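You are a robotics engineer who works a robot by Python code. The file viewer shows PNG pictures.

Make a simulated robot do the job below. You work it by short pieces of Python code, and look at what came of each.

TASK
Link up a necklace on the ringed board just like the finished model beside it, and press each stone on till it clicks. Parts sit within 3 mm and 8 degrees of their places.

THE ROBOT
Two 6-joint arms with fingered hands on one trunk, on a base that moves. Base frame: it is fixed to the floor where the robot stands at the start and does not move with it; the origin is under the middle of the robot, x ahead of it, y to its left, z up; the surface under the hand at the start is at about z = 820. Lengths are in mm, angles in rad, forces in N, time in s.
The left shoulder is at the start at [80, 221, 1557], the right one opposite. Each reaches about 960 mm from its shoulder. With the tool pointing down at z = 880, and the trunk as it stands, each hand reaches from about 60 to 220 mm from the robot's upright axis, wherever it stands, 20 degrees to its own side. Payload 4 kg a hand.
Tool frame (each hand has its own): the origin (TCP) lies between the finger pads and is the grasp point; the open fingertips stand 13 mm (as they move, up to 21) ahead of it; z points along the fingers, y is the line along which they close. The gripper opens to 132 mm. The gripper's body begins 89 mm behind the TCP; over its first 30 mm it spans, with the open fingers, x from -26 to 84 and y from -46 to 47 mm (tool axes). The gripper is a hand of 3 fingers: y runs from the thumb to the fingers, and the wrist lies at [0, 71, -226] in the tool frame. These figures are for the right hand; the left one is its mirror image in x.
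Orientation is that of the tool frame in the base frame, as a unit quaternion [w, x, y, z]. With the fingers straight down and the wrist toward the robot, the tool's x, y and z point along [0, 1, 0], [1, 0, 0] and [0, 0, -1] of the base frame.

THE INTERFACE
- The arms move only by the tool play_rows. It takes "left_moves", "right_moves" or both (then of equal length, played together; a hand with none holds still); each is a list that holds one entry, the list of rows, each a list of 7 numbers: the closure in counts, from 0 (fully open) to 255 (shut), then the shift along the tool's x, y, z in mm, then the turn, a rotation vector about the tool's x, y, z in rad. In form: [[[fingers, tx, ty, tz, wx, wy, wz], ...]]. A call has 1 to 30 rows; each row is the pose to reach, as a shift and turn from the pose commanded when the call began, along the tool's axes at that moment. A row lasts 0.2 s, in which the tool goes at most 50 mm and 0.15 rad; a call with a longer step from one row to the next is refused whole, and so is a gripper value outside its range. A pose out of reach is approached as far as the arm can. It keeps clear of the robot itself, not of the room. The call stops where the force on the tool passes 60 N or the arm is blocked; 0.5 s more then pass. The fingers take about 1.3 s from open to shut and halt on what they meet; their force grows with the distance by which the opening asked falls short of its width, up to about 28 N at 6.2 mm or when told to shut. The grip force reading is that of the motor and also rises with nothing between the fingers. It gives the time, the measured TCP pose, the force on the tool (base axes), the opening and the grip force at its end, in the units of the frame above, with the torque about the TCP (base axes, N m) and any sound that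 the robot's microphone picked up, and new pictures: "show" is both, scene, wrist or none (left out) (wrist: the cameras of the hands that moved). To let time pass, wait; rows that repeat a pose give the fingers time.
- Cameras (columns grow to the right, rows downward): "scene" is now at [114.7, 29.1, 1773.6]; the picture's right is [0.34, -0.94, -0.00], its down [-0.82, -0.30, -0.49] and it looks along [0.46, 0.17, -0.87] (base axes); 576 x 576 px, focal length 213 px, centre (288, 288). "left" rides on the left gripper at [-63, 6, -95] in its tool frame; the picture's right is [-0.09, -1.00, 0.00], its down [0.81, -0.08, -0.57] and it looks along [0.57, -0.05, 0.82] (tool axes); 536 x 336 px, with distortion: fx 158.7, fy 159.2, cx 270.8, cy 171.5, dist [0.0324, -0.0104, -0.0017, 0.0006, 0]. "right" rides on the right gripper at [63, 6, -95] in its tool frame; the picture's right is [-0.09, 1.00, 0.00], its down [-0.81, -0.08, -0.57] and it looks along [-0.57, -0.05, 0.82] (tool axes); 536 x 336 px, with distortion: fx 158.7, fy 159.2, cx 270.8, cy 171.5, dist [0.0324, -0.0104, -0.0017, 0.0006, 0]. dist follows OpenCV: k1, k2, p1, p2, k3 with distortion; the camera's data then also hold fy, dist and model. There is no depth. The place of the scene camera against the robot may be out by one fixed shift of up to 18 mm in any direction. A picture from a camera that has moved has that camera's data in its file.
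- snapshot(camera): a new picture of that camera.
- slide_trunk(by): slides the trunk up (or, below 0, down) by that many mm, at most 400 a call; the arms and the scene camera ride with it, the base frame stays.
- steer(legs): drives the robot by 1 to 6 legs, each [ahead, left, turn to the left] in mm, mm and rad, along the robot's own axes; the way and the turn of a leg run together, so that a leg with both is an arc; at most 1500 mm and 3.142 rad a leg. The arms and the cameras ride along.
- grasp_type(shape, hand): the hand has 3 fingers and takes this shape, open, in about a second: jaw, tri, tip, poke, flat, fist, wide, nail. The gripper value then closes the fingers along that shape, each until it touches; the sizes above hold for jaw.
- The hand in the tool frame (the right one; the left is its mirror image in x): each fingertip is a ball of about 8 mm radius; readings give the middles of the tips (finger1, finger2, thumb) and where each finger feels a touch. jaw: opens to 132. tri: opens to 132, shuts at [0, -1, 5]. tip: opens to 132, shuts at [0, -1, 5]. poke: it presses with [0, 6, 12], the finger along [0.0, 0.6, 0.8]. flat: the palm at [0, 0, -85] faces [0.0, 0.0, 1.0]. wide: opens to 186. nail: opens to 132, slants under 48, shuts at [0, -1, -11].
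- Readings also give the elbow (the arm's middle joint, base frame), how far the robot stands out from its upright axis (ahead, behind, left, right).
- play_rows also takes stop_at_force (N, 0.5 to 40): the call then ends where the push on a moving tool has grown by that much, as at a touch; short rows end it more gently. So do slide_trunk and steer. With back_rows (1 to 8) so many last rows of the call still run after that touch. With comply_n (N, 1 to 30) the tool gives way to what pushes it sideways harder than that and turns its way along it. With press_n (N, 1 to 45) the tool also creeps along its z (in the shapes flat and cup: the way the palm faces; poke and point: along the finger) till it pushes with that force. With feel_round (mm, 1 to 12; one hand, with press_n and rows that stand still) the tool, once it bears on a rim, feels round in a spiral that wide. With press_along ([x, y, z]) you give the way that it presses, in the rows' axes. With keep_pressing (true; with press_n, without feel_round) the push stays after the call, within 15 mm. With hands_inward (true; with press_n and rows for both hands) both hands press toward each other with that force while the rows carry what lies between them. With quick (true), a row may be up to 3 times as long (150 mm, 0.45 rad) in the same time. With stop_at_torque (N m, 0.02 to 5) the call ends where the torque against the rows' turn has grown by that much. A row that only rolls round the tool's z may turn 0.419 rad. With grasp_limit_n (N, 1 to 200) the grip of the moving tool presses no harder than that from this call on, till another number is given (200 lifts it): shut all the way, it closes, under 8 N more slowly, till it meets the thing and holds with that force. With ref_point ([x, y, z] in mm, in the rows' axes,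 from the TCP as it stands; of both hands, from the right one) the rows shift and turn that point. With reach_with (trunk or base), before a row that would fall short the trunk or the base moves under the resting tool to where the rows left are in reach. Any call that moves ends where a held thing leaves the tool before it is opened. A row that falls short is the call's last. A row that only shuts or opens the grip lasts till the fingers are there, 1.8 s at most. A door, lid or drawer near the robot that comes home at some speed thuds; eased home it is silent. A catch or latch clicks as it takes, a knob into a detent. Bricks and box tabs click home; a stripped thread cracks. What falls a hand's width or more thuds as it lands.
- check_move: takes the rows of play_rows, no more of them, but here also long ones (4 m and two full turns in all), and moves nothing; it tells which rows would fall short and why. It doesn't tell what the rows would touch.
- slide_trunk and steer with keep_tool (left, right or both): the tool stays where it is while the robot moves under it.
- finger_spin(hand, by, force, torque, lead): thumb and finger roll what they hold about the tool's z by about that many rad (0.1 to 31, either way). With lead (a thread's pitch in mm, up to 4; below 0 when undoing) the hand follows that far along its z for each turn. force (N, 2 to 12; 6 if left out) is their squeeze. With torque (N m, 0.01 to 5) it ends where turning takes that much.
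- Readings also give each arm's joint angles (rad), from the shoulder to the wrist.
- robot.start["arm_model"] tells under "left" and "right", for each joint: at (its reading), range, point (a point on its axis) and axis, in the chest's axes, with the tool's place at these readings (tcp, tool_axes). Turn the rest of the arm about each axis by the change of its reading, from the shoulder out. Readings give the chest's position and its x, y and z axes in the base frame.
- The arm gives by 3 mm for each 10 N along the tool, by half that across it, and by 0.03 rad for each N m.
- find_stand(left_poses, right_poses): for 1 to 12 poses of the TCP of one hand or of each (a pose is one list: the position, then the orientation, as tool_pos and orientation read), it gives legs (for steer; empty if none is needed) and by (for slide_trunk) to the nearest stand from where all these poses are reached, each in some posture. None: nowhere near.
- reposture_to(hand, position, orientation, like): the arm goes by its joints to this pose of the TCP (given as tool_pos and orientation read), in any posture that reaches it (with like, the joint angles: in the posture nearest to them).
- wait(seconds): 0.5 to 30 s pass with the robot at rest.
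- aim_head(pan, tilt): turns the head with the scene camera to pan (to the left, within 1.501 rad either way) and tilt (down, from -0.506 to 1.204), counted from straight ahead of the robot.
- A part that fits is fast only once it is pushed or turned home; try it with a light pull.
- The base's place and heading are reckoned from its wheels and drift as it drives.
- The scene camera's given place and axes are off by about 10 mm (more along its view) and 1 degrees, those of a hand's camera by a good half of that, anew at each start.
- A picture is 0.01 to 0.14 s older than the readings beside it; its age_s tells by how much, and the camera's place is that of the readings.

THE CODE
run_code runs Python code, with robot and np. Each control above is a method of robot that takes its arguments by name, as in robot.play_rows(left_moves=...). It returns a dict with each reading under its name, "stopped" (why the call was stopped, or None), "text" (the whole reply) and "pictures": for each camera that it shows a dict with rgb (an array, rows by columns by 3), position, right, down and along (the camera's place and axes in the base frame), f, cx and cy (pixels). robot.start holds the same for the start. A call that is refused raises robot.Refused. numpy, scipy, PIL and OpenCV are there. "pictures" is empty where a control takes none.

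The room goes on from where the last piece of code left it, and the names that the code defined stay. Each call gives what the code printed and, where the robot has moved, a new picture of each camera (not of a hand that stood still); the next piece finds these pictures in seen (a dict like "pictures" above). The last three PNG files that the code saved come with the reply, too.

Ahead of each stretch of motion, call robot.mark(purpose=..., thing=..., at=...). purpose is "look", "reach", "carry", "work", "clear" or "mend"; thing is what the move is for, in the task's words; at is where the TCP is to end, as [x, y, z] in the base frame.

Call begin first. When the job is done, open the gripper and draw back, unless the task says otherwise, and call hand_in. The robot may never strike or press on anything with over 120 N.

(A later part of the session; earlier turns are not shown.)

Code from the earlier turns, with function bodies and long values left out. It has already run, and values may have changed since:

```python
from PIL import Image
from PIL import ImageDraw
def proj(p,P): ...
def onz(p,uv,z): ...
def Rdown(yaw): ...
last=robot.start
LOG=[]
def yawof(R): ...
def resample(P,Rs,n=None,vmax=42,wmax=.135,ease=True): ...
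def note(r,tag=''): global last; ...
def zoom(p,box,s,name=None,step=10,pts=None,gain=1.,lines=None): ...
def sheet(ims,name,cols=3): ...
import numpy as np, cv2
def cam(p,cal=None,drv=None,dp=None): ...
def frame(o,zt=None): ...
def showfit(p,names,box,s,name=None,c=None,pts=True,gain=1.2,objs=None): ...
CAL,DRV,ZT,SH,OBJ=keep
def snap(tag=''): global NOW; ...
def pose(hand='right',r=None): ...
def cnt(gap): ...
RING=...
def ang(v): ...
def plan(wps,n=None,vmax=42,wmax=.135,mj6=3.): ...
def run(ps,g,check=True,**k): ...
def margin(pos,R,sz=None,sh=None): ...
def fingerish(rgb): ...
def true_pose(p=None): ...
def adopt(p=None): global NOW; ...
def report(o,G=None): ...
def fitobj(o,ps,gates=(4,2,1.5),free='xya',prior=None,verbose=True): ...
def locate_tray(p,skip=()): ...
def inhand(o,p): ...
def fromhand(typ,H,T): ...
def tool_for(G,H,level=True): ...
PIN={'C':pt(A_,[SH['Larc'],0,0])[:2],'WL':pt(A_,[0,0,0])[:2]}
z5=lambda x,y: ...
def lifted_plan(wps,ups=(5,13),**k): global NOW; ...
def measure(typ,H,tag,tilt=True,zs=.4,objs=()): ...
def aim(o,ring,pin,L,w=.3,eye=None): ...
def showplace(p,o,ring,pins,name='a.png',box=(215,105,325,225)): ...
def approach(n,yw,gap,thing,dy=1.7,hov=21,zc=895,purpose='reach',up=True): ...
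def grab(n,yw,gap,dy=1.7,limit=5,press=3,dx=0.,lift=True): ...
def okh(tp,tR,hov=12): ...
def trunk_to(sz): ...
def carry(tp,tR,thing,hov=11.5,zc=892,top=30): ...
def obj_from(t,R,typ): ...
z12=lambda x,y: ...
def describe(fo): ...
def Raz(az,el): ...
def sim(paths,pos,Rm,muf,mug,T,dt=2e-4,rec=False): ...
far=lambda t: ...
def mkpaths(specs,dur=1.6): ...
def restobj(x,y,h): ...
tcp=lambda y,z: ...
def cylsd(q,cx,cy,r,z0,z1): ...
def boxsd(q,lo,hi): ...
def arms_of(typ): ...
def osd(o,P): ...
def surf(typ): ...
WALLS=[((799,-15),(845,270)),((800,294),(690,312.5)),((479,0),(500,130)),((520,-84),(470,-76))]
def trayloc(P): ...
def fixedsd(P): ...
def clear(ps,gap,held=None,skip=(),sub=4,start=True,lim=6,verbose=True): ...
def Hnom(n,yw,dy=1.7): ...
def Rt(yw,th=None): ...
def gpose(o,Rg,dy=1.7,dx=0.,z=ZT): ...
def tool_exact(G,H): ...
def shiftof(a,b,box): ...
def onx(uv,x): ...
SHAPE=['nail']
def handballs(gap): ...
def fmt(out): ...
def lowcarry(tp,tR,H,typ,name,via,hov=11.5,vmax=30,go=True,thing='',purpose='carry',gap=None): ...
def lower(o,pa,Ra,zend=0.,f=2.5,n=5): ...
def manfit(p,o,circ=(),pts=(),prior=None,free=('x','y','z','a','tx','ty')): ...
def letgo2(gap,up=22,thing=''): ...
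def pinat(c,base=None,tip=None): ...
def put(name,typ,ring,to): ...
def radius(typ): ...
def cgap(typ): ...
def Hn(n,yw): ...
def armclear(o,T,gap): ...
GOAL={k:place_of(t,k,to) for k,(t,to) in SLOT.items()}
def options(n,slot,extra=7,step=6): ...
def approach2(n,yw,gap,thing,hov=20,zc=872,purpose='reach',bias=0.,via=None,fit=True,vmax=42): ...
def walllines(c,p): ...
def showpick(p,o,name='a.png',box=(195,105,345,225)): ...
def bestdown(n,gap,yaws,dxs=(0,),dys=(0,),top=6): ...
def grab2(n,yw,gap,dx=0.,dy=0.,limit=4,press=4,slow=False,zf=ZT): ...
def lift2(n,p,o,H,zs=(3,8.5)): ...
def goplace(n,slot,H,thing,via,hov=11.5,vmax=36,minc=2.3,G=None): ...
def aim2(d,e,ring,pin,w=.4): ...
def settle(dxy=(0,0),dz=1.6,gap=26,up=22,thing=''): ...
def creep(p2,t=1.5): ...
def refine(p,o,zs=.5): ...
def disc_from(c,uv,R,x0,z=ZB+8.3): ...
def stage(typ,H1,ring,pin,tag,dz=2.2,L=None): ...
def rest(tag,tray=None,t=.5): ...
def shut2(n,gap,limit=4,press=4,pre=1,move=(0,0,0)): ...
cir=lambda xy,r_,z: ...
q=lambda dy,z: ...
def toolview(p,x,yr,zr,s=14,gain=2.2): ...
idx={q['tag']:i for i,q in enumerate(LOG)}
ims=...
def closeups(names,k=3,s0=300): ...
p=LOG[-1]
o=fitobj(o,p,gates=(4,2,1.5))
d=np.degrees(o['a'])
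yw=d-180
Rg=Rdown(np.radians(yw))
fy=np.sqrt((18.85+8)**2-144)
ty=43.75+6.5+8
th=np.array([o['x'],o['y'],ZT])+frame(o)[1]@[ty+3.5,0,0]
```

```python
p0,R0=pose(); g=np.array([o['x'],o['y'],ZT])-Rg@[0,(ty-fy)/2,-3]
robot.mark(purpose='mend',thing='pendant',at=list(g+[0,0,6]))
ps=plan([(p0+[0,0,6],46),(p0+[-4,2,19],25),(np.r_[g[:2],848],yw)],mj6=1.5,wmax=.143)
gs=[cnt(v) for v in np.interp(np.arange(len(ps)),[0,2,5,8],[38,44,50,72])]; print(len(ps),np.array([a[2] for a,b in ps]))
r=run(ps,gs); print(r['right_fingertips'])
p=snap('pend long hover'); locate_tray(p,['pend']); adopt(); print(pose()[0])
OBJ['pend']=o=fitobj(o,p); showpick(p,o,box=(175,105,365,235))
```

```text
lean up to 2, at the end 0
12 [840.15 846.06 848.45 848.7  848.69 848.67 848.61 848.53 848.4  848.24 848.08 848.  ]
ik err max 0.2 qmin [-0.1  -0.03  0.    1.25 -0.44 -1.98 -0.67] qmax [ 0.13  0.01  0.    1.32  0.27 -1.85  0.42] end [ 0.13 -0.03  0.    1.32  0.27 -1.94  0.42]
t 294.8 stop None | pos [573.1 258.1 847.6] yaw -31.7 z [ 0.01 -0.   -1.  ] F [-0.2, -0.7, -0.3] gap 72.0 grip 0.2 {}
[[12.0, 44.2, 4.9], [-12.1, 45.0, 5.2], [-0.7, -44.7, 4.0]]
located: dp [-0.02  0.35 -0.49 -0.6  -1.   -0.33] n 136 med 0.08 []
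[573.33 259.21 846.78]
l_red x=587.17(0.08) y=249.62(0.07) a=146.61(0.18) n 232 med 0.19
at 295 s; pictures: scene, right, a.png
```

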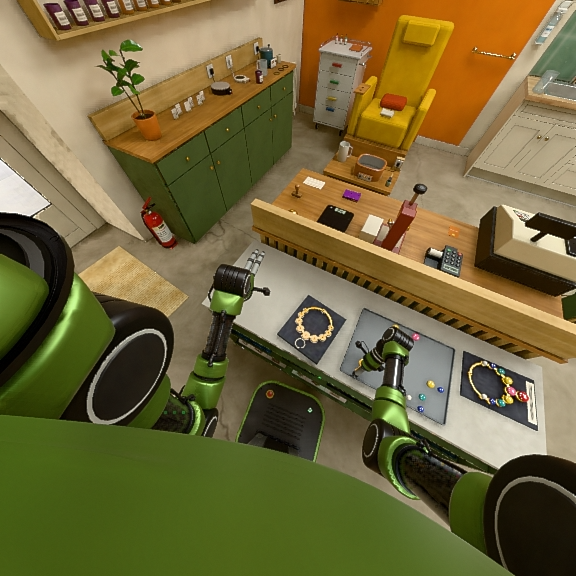

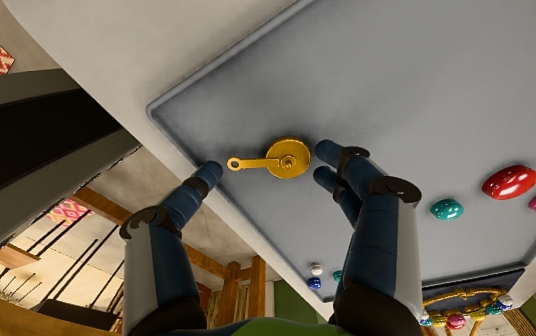

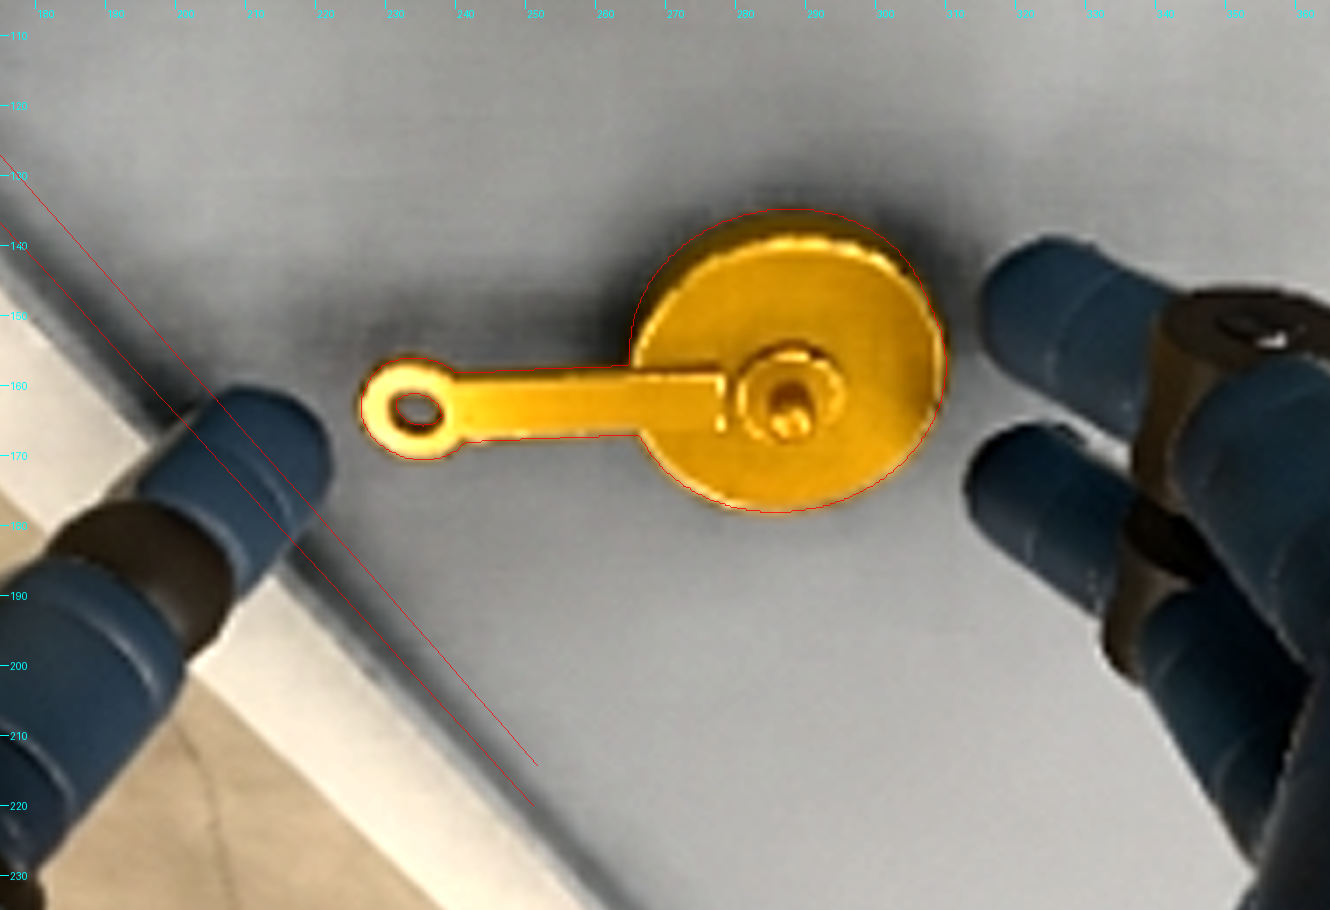

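```python
p0,R0=pose(); r=run([(p0+[0,0,6],R0)],cnt(90),check=False)
r=note(robot.grasp_type(shape='jaw',hand='right')); SHAPE[0]='jaw'
o=OBJ['pend']; yw=np.degrees(o['a'])-180; Rg=Rdown(np.radians(yw)); g=np.array([o['x'],o['y'],ZT])-Rg@[-.2,(ty-fy)/2-.6,13.6]
p0,R0=pose()
r=run([(np.r_[g[:2],z],Rg) for z in (p0[2],p0[2],p0[2]-.5,p0[2]-2,p0[2]-5)],cnt(72),check=False); print(r['right_fingertips'])
p=snap('pend long hover2'); locate_tray(p,['pend']); adopt(); print((pose()[0]-g)@Rg)
OBJ['pend']=o=fitobj(o,p); showpick(p,o,box=(175,105,365,235))
```

```text
t 295.5 stop None | pos [572.  259.4 852.9] yaw -31.6 z [ 0.  0. -1.] F [0.5, 0.1, -0.7] gap 88.6 grip 0.1 {}
t 296.4 stop None | pos [572.4 259.3 852.8] yaw -31.6 z [ 0.  0. -1.] F [-0.1, -0.1, 0.0] gap 131.9 grip 0.1 {}
t 297.9 stop None | pos [573.9 258.6 847.9] yaw -33.5 z [ 0. -0. -1.] F [-0.2, -0.4, -0.6] gap 70.6 grip 0.1 {}
[[11.7, 45.0, 4.7], [-11.6, 44.3, 5.2], [0.1, -44.4, 4.3]]
located: dp [ 0.15  0.17  0.13  0.3  -0.51 -0.46] n 118 med 0.07 []
[ 0.79  0.66 -9.06]
l_red x=587.30(0.08) y=249.59(0.08) a=146.39(0.18) n 221 med 0.19
at 298 s; pictures: scene, a.png
```

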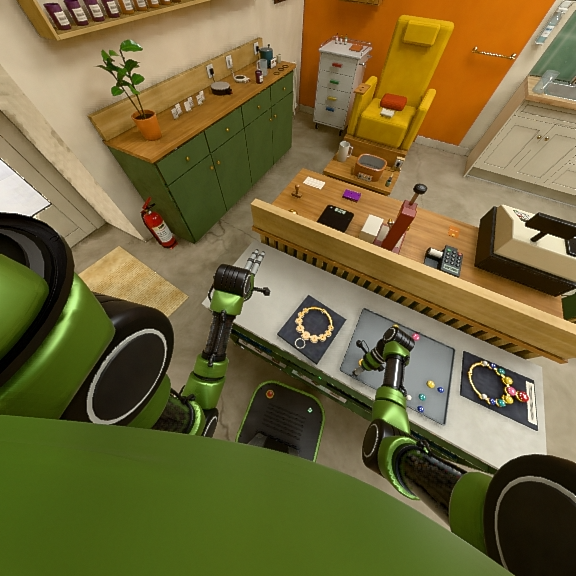

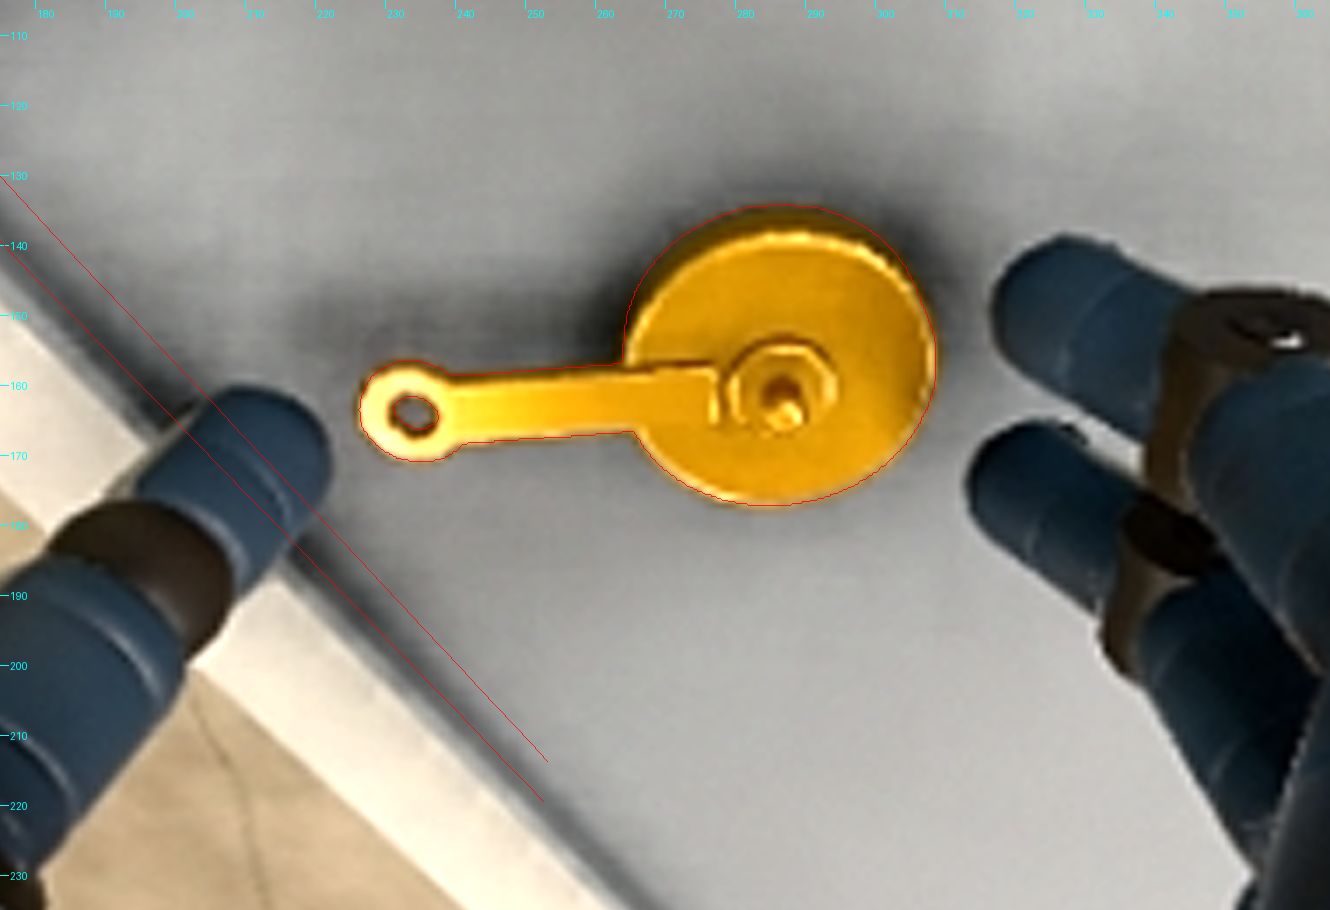

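```python
g=np.array([o['x'],o['y'],ZT])-Rg@[-.2,(ty-fy)/2-.3,13.6]
r=run([(g+[0,0,z],Rg) for z in (5,1.8,.3)],cnt(71),check=False,stop_at_force=3)
r=run([pose()]*5,[cnt(71)]*2+[255]*3,check=False,press_n=4,grasp_limit_n=4.5)
if r['right_grasp_force']<3: r=run([pose()]*2,255,check=False,press_n=4)
print(r['right_fingertips'])
p=snap('pend long shut'); locate_tray(p,['pend']); adopt(); print(pose()[0])
OBJ['pend']=o=fitobj(o,p); H=inhand(o,p); print('in hand',H[0],'arm %.1f'%ang(H[1][:2,0]))
showfit(p,[o],(195,120,345,215),8,'a.png',pts=False,gain=1.3)
```

```text
t 298.9 stop None | pos [573.5 257.6 839.6] yaw -33.6 z [-0.01 -0.   -1.  ] F [0.0, -0.5, -0.7] gap 70.6 grip 0.1 {}
t 301.1 stop stopped in row 5 (right hand): the held thing left the tool; the commanded pose is now the measured one | pos [575.  256.6 839.2] yaw -33.5 z [ 0.   -0.01 -1.  ] F [0.2, -0.7, -0.2] gap 44.1 grip 5.1 {}
  >> ['stopped in row 5 (right hand): the held thing left the tool; the commanded pose is now the measured one']
[[11.9, 30.6, 5.1], [-12.4, 30.4, 5.2], [-0.5, -29.5, 4.7]]
located: dp [-0.39  0.1   0.31  0.79 -1.23  0.32] n 107 med 0.09 []
[575.18 257.81 839.52]
l_red x=585.15(0.23) y=251.37(0.32) a=142.73(0.52) n 60 med 0.44
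in hand [ 0.21 11.81 14.06] arm -86.3
at 301 s; pictures: scene, right, a.png
```

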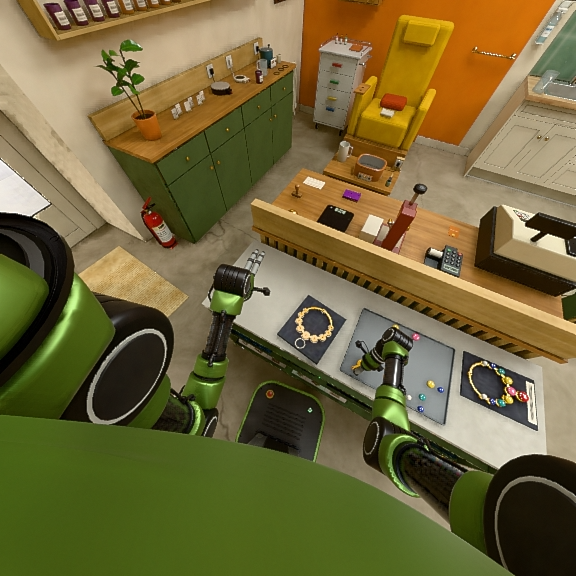

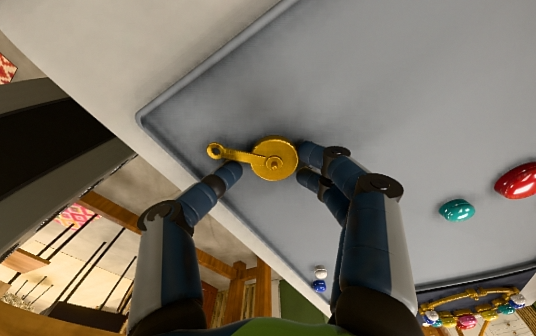

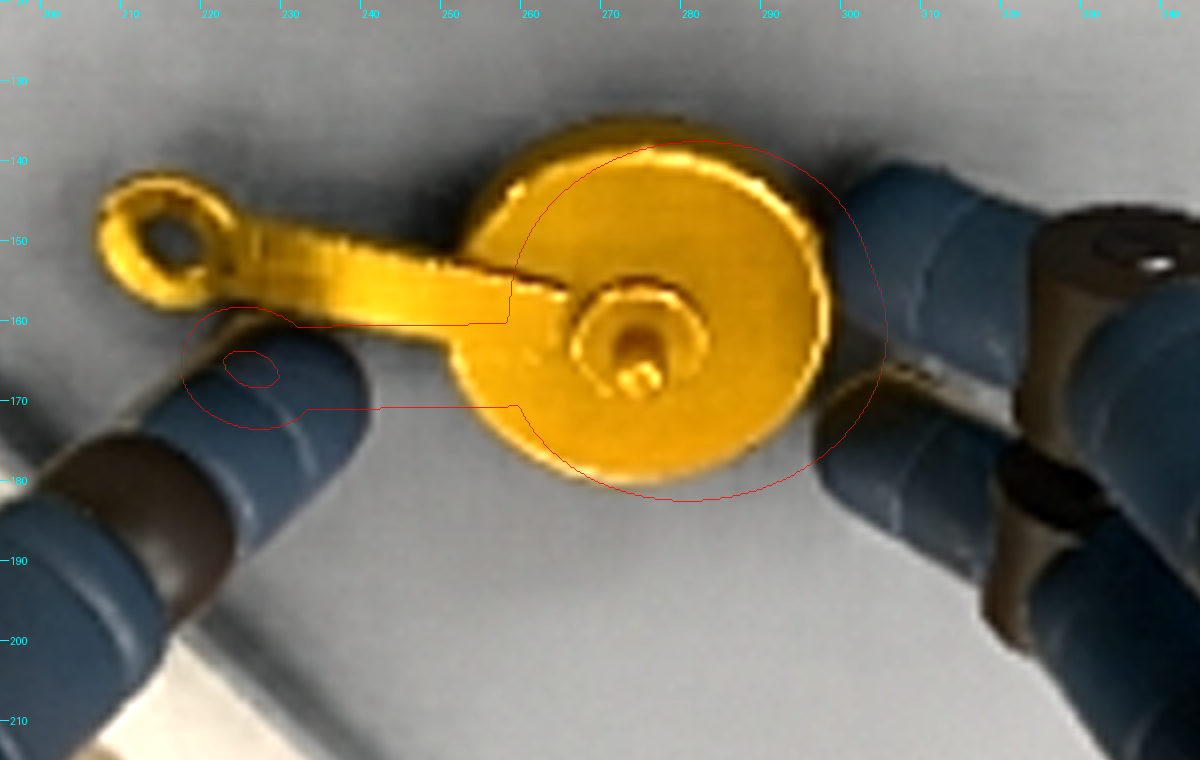

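```python
p=rest('pend after long','pend',t=.7); print(last['right_fingertips'])
zoom(p,(190,105,340,215),8,'a.png',gain=1.3)
```

```text
t 302.2 stop None | pos [575.2 256.5 839.6] yaw -33.5 z [ 0.   -0.01 -1.  ] F [-0.2, 0.6, 0.3] gap 30.6 grip 3.0 {'right_touch': [None, [-8.5, 16.1, 8.4], [2.2, -17.4, 6.2]]}
located: dp [-0.43  0.04  0.22  0.54 -0.97  0.53] n 107 med 0.06 []
[575.4  257.67 839.83]
[[12.3, 27.4, 5.1], [-12.1, 21.0, 5.2], [0.4, -24.8, 3.5]]
at 302 s; pictures: scene, right, a.png
```

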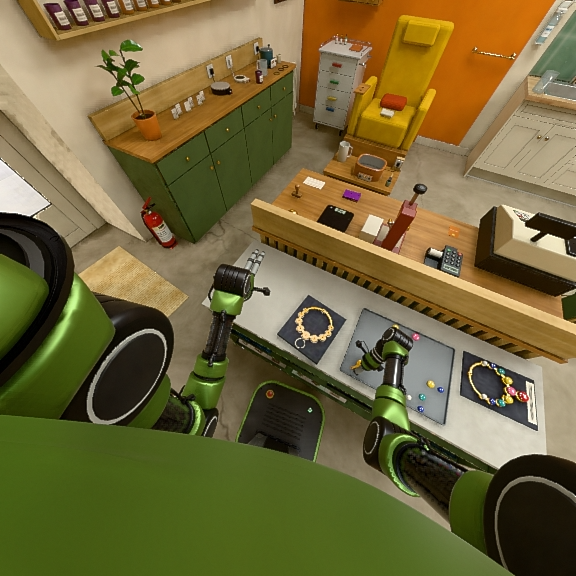

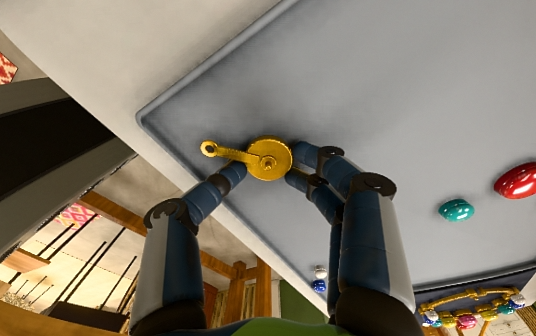

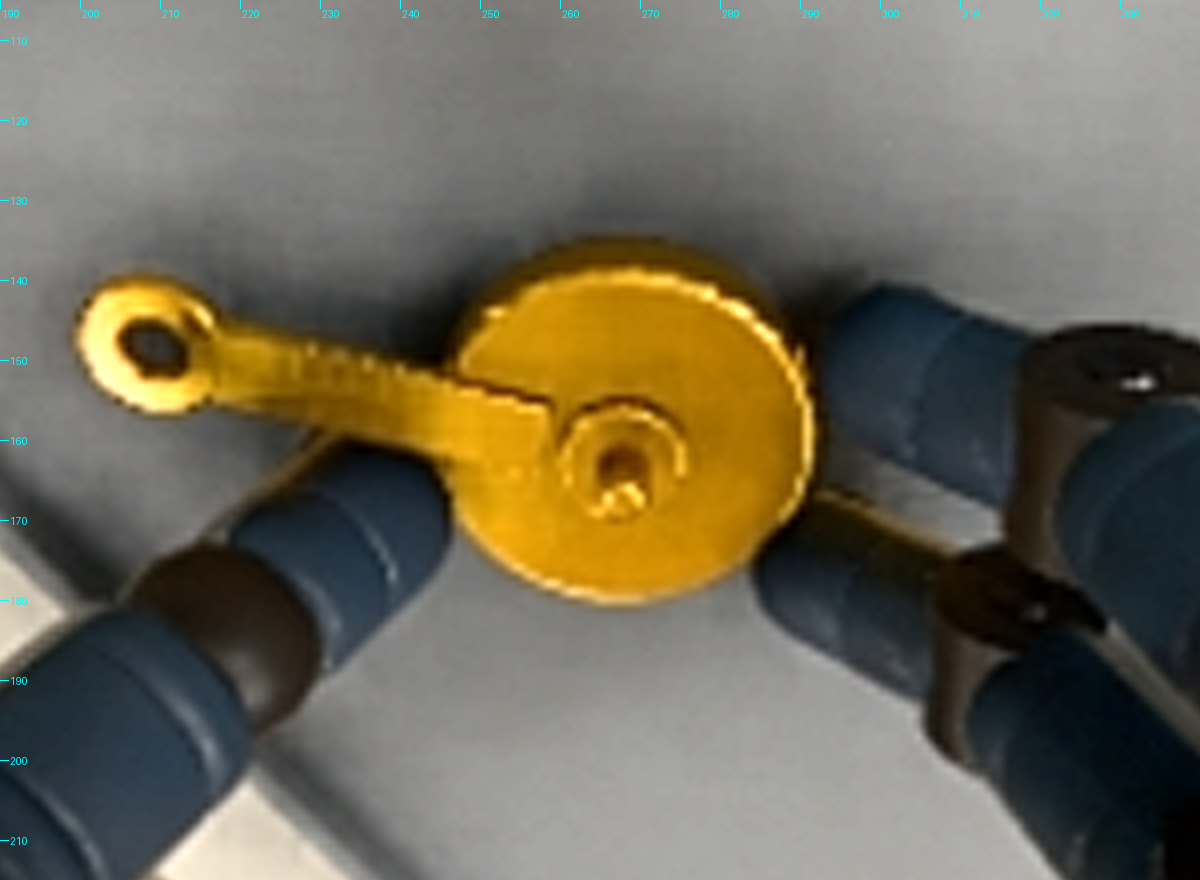

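```python
p=LOG[-1]; c=cam(p,dp=p['dp'])
q=np.ravel(onz(c,np.array([[267.5,161.]]),ZT+9.5)); e=np.ravel(onz(c,np.array([[208.5,148.]]),ZT+10))
o=dict(OBJ['pend'],x=q[0],y=q[1],a=np.radians(ang((e-q)[:2]))); OBJ['pend']=o=fitobj(o,p)
ims=[]
for q in (LOG[-3],LOG[-4],LOG[idx['pend hover']],LOG[idx['pend open']]):
    c=cam(q,dp=q['dp']); a,b=np.array(WALLS[2],float); u=(b-a)/np.linalg.norm(b-a); n=np.array([-u[1],u[0]]); s0=(np.array([520,262])-a)@u
    S_,N_=np.meshgrid(np.arange(-35,35,.125)+s0,np.arange(-8,16,.125))
    w=proj(c,np.concatenate([a+S_[...,None]*u+N_[...,None]*n,np.full(S_.shape+(1,),ZT+8.)],-1)).astype(np.float32)
    I=Image.fromarray(cv2.remap(q['rgb'],w[...,0],w[...,1],cv2.INTER_CUBIC)); d=ImageDraw.Draw(I)
    for k in range(-6,16,2): d.line([(0,(k+8)*8),(14,(k+8)*8)],fill=(255,0,0)); d.text((16,(k+8)*8-5),str(k),fill=(255,0,0))
    ims.append(I)
sheet(ims,'a.png',cols=2); print(n,-trayloc(np.array([o['x'],o['y'],0])))
```

```text
l_red x=578.14(0.09) y=260.29(0.07) a=125.94(0.15) n 228 med 0.18
[-0.99  0.16] 56.36328346713367
at 302 s; pictures: a.png
```

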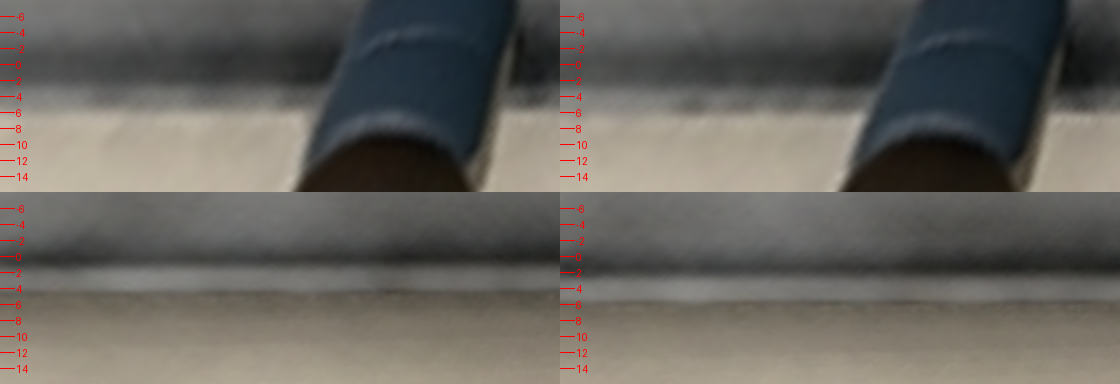

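```python
o=OBJ['pend']; p0,R0=pose(); Rg=Rdown(np.radians(22)); g=np.array([o['x'],o['y'],ZT+13.6])-Rg@[0,.9,0]
robot.mark(purpose='mend',thing='pendant',at=list(g))
ps=[(p0+[0,0,1],R0),(p0+[0,0,1.5],R0)]+resample([p0+[0,0,1.5],(p0+g)/2+[0,0,1.8],g+[0,0,.8]],[R0,Rdown(np.radians(-6)),Rg],wmax=.143)
C,rr=handballs(43); print([round(float((osd(o,a+C@R.T)-rr).min()),1) for a,R in ps])
r=run(ps,cnt(43)); print(r['right_fingertips'])
p=snap('pend turned'); locate_tray(p,['pend']); adopt(); print(pose()[0])
OBJ['pend']=o=fitobj(o,p); print(inhand(o,p)[0]); showpick(p,o,box=(195,90,345,215))
```

```text
[2.1, 2.1, 3.7, 3.6, 3.6, 3.7, 3.9, 4.1, 4.4, 4.6, 4.4]
ik err max 0.1 qmin [-0.06 -0.01  0.    1.26 -0.24 -1.97 -0.36] qmax [ 0.13  0.01  0.    1.29  0.28 -1.92  0.44] end [-0.06  0.    0.    1.27 -0.24 -1.93 -0.36]
t 305.0 stop None | pos [576.2 259.4 839.2] yaw 21.9 z [-0.  0. -1.] F [-0.6, 0.5, 0.1] gap 42.8 grip 0.1 {}
[[12.2, 30.1, 5.2], [-11.6, 29.1, 4.8], [0.8, -30.0, 4.4]]
located: dp [-0.04 -0.13  0.47  0.71  0.38  0.36] n 76 med 0.08 []
[576.64 259.91 839.54]
l_red x=579.18(0.10) y=260.67(0.10) a=125.74(0.20) n 236 med 0.28
[-0.27  2.63 14.04]
at 305 s; pictures: scene, right, a.png
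```

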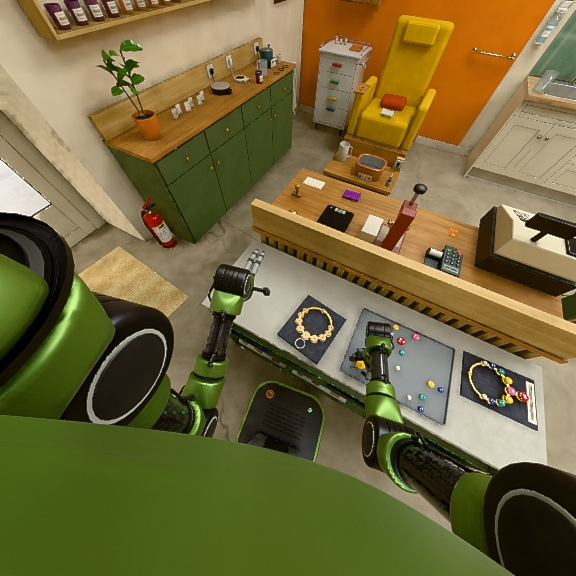

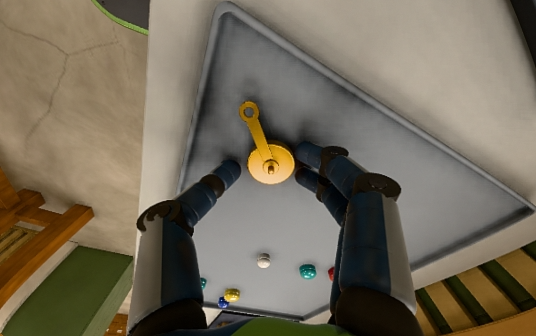

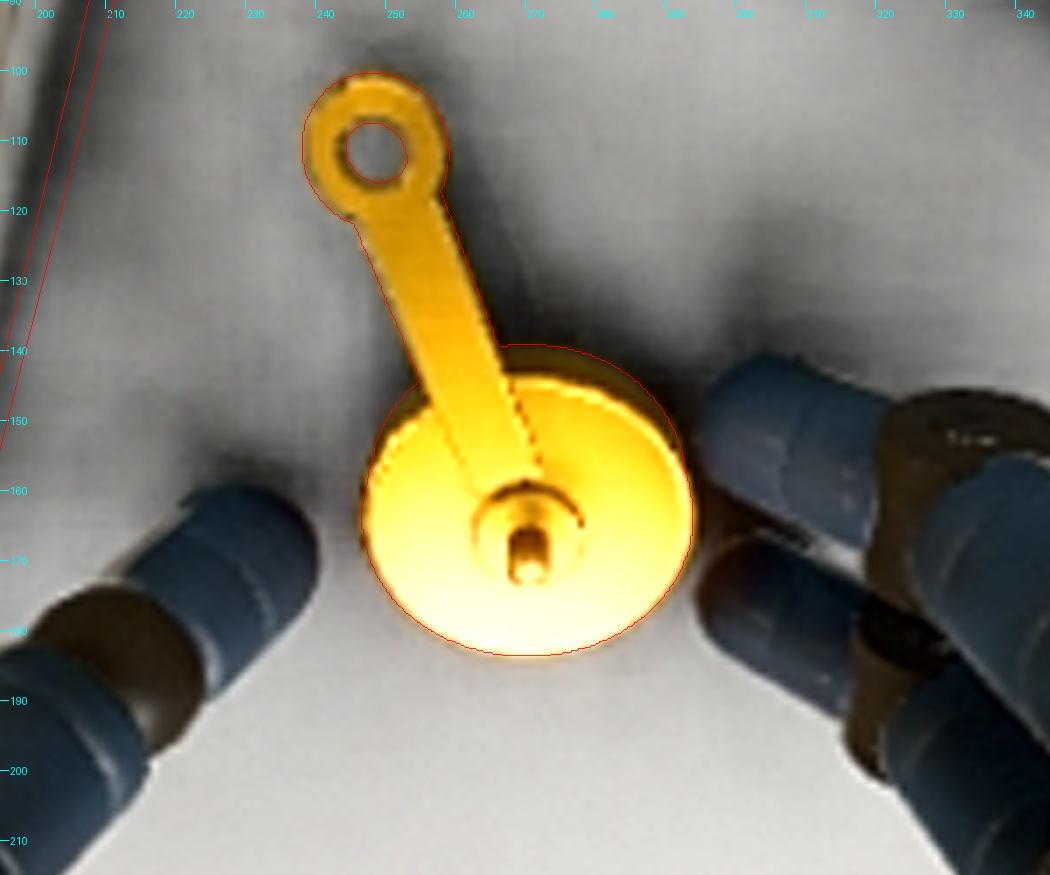

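```python
g=np.array([o['x'],o['y'],ZT+13.6])-Rg@[0,1.2,0]; p0,R0=pose(); g[2]=p0[2]-.3
r=run([(g,R0)]*5,[cnt(43)]*2+[255]*3,check=False,press_n=5,grasp_limit_n=3.6)
if r['right_grasp_force']<2.6: r=run([pose()]*2,255,check=False,press_n=5)
print(r['right_fingertips']); ps_=snap('pend shut3')
n3=np.array([-.9872,.1595,0]); D=-trayloc(np.array([o['x'],o['y'],0]))+4-9.5; p0,R0=pose(); print(D)
if r['right_grasp_force']>2.4 and all(t is not None for t in r.get('right_touch',[None])):
    r=run([(p0+n3*a+[0,0,z],R0) for a,z in ((1,5),(10,12.5),(32,13),(D-3,12.5),(D,10.3))],255,check=False)
    if not r['stopped']:
        p1,R1=pose(); r=run([(p1-[0,0,z],R1) for z in (2,4)],255,check=False,stop_at_force=2)
    print(r['right_fingertips'])
p=snap('pend on rim'); locate_tray(p,['pend']); adopt(); print(pose()[0])
sheet([zoom(q,(205,95,335,215),5.5,gain=1.2) for q in (ps_,p)],'a.png')
```

```text
t 306.6 stop None | pos [578.8 259.6 838.6] yaw 21.9 z [-0.  0. -1.] F [-1.1, -0.2, 6.0] gap 32.0 grip 3.1 {'right_touch': [[8.5, 19.3, 7.8], [-10.0, 18.0, 6.4], [-0.1, -23.6, 10.9]]}
[[11.8, 23.2, 5.2], [-11.6, 22.9, 4.9], [0.3, -25.6, 4.2]]
51.83208566673013
t 308.1 stop None | pos [527.9 270.5 848.4] yaw 21.8 z [ 0.  0. -1.] F [-0.5, -0.2, 1.3] gap 31.4 grip 3.8 {'right_touch': [[8.7, 17.0, 6.2], [-9.3, 17.0, 5.4], [0.4, -17.6, 6.1]]}
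t 309.2 stop stopped in row 2 (right hand): the force on the tool changed by as much as was asked; the commanded pose now lies on the row's line, as far along as the tool got | pos [527.5 268.1 848.2] yaw 21.8 z [ 0.  0. -1.] F [-0.7, -0.7, -1.1] gap 31.5 grip 3.3 {'right_touch': [[8.8, 17.4, 5.9], [-8.9, 17.2, 6.3], [0.1, -17.9, 4.8]]}
  >> ["stopped in row 2 (right hand): the force on the tool changed by as much as was asked; the commanded pose now lies on the row's line, as far along as the tool got"]
[[11.8, 23.2, 5.2], [-11.6, 22.9, 4.9], [0.1, -25.5, 4.6]]
located: dp [-0.01 -0.02  0.01  0.52 -0.74 -0.35] n 85 med 0.09 []
[527.03 269.31 847.67]
at 309 s; pictures: scene, right, a.png
```

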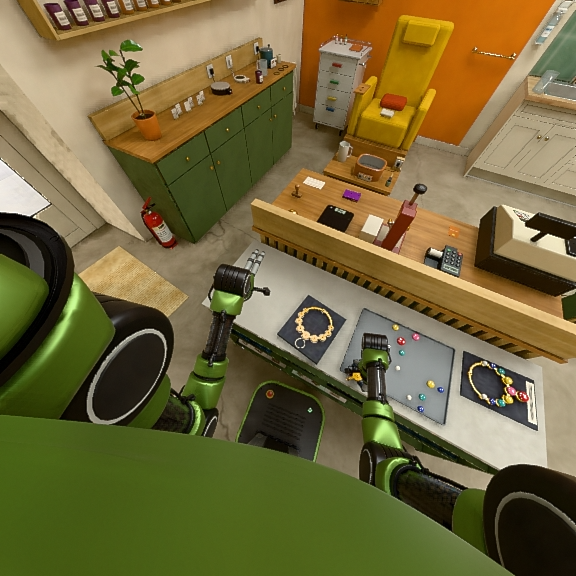

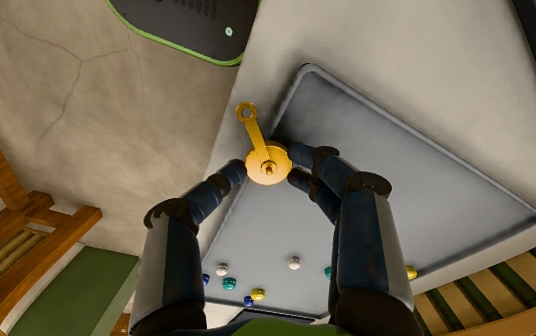

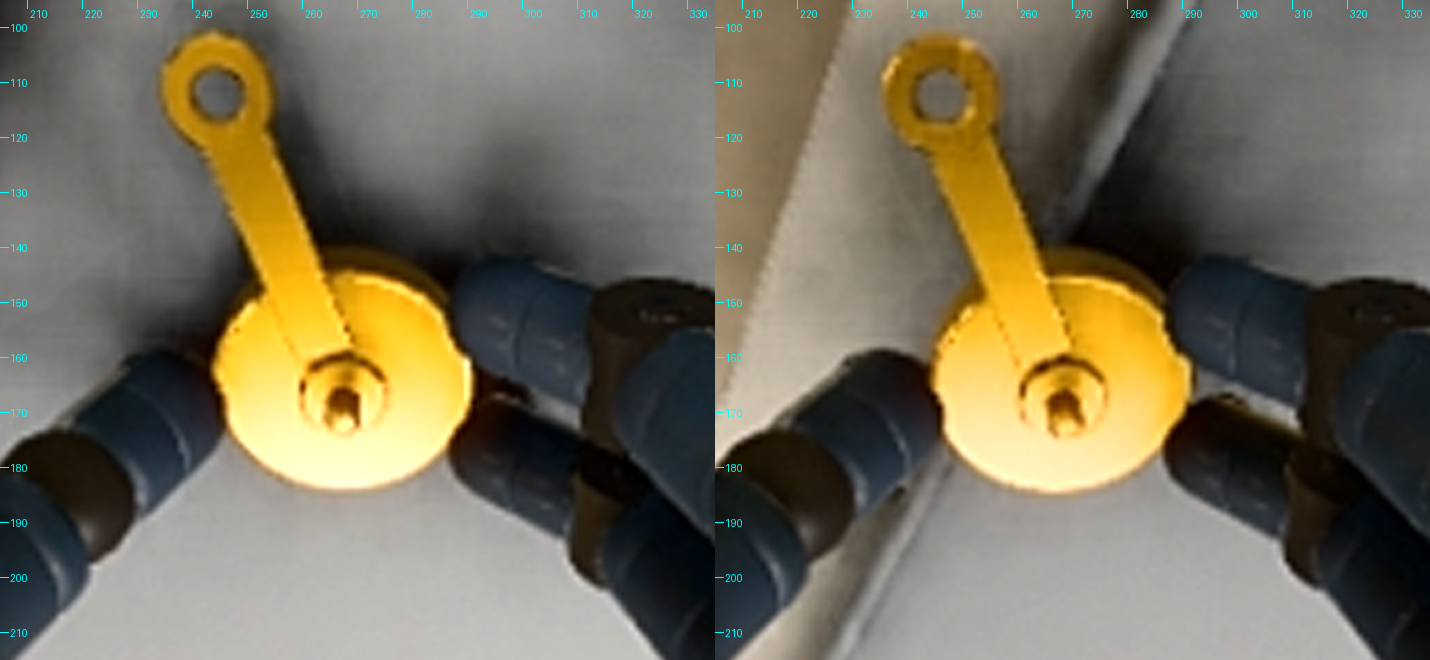

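```python
p1,R1=pose(); r=run([(p1-[0,0,z],R1) for z in (2,3.8,3.8)],255,check=False); print(r['right_fingertips'])
p4=snap('pend pressed'); locate_tray(p4,['pend']); adopt(); print(pose()[0])
o=dict(OBJ['pend']); o0=fitobj(o,dict(ps_,dp=LOG[-4].get('dp',np.zeros(6))),verbose=False); H0=inhand(o0,dict(ps_,dp=LOG[-4].get('dp',np.zeros(6)))); print(H0[0])
q=fromhand('l_red',H0,pose()); q['z']=ZT+8; o4=fitobj(q,p4,gates=(4,2,1.3),free='xyazuv',prior=dict(z=(ZT+8,1.),u=(0,.15),v=(0,.15))); report(o4); print(inhand(o4,p4)[0])
sheet([zoom(p,(205,95,335,215),5.5,gain=1.2),showfit(p4,[o4],(205,95,335,215),5.5,pts=False,gain=1.2)],'a.png')
```

```text
t 309.8 stop None | pos [527.9 269.9 845.2] yaw 21.8 z [ 0.  0. -1.] F [0.0, -0.4, 3.1] gap 31.5 grip 3.2 {'right_touch': [[8.7, 17.3, 5.7], [-9.6, 17.2, 6.4], [-0.1, -18.4, 4.7]]}
[[11.8, 23.2, 5.2], [-11.6, 22.9, 4.9], [0.1, -25.5, 4.6]]
located: dp [-0.23 -0.12  0.02  0.34 -0.75  0.22] n 88 med 0.10 []
[527.61 269.55 845.42]
[-0.32  0.05 13.69]
l_red x=527.58(0.11) y=269.61(0.25) a=125.09(0.31) z=833.92(0.35) tx=-1.17(0.76) ty=6.50(0.97) n 244 med 0.13
  origin [527.58 269.61 833.92] end [502.55 305.44 836.04] dir 124.9 roll 6.0 pitch 2.8
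[ 0.07 -0.02 11.5 ]
at 310 s; pictures: scene, a.png
```

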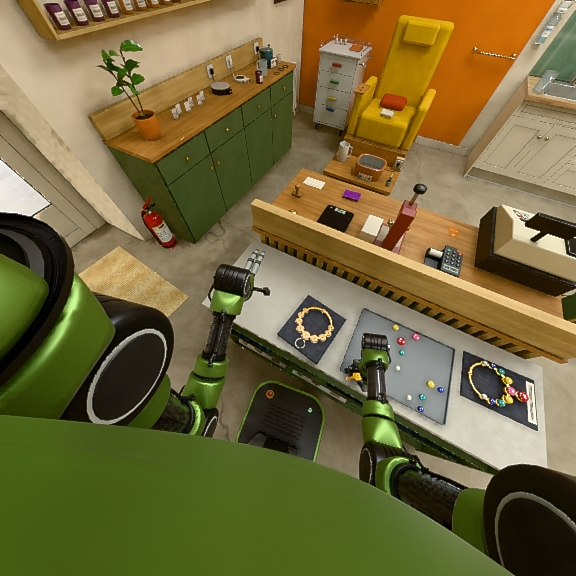

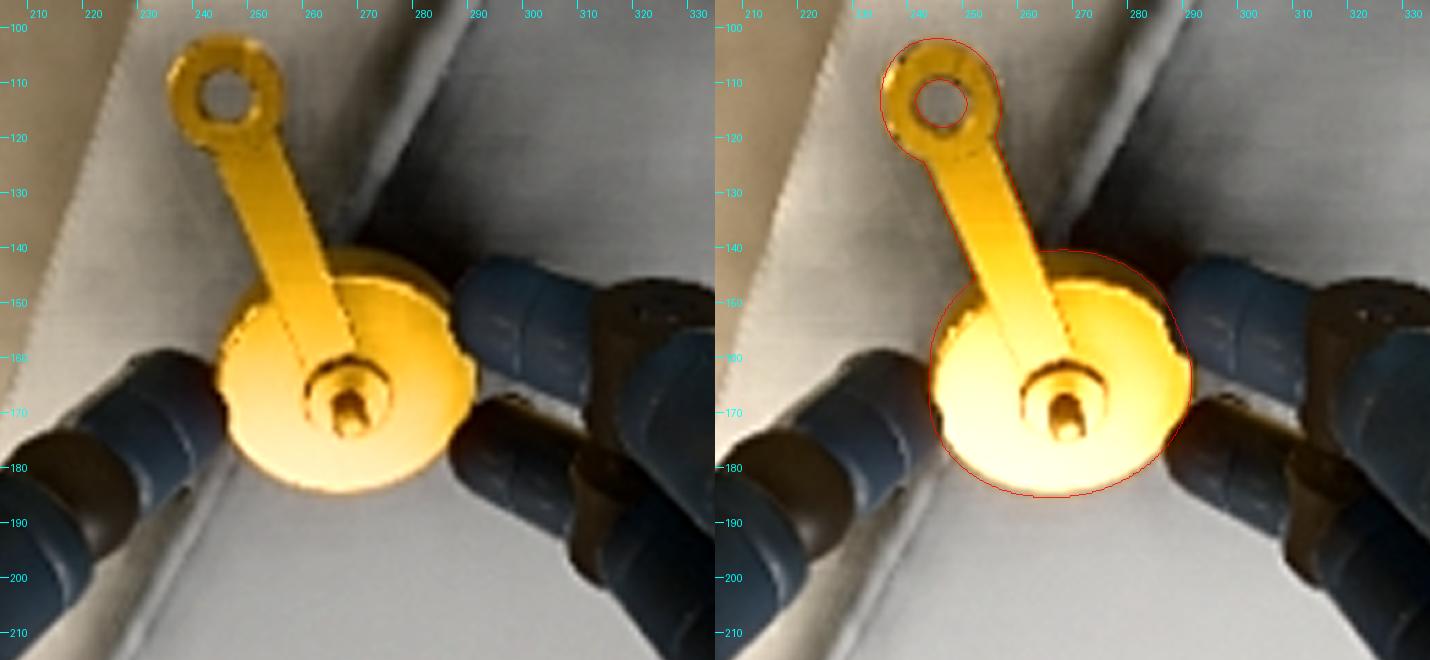

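```python
H=inhand(o4,p4); OBJ['pend']=o4; GOAL['R']['a']=np.radians(ang(PIN['P']-RING['R']))
p0,R0=pose()
p,o=goplace('pend','R',H,'pendant',[((533,272,856),20),((575,340,860),None),((584,450,868),None),((-1,-14,24),'e'),((0,0,19),'e')],vmax=30,hov=12.5)
o1=fitobj(o,p,gates=(2.5,1.5,1.2),free='xyazuv',prior=dict(z=(o['z'],.5),u=(o['tx'],.03),v=(o['ty'],.03))); report(o1)
showplace(p,o1,'R',['P'],box=(205,90,325,205))
```

```text
lean up to 4, at the end 0
23 rows {'held-rim': (0.4, 0.0), 'held-cen': (5.7, 23.0)} to [582.25 533.34 848.  ] -121.74750918534849
ik err max 0.2 qmin [-0.68 -0.17  0.    1.37 -0.2  -1.97 -0.3 ] qmax [-0.09 -0.03  0.    1.53  0.72 -0.71  2.6 ] end [-0.68 -0.1   0.    1.44  0.35 -0.71  2.59]
t 314.9 stop None | pos [583.5 532.5 858.6] yaw -121.5 z [ 0. -0. -1.] F [-0.3, -0.1, -0.9] gap 31.4 grip 3.5 {'right_touch': [[8.3, 18.2, 5.9], [-8.3, 17.3, 5.6], [0.1, -17.5, 5.1]]}
located: dp [0. 0. 0. 0. 0. 0.] n 0 med 0.00 []
  origin [582.6  532.28 846.64] end [624.09 518.55 848.77] dir -18.3 roll 6.0 pitch 2.8
l_red x=582.65(0.23) y=531.71(0.21) a=-19.32(0.52) z=845.96(0.41) tx=2.96(1.02) ty=-4.82(0.71) n 128 med 0.19
  origin [582.65 531.71 845.96] end [623.82 517.17 848.67] dir -19.5 roll 4.4 pitch 3.6
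at 315 s; pictures: scene, right, a.png
```

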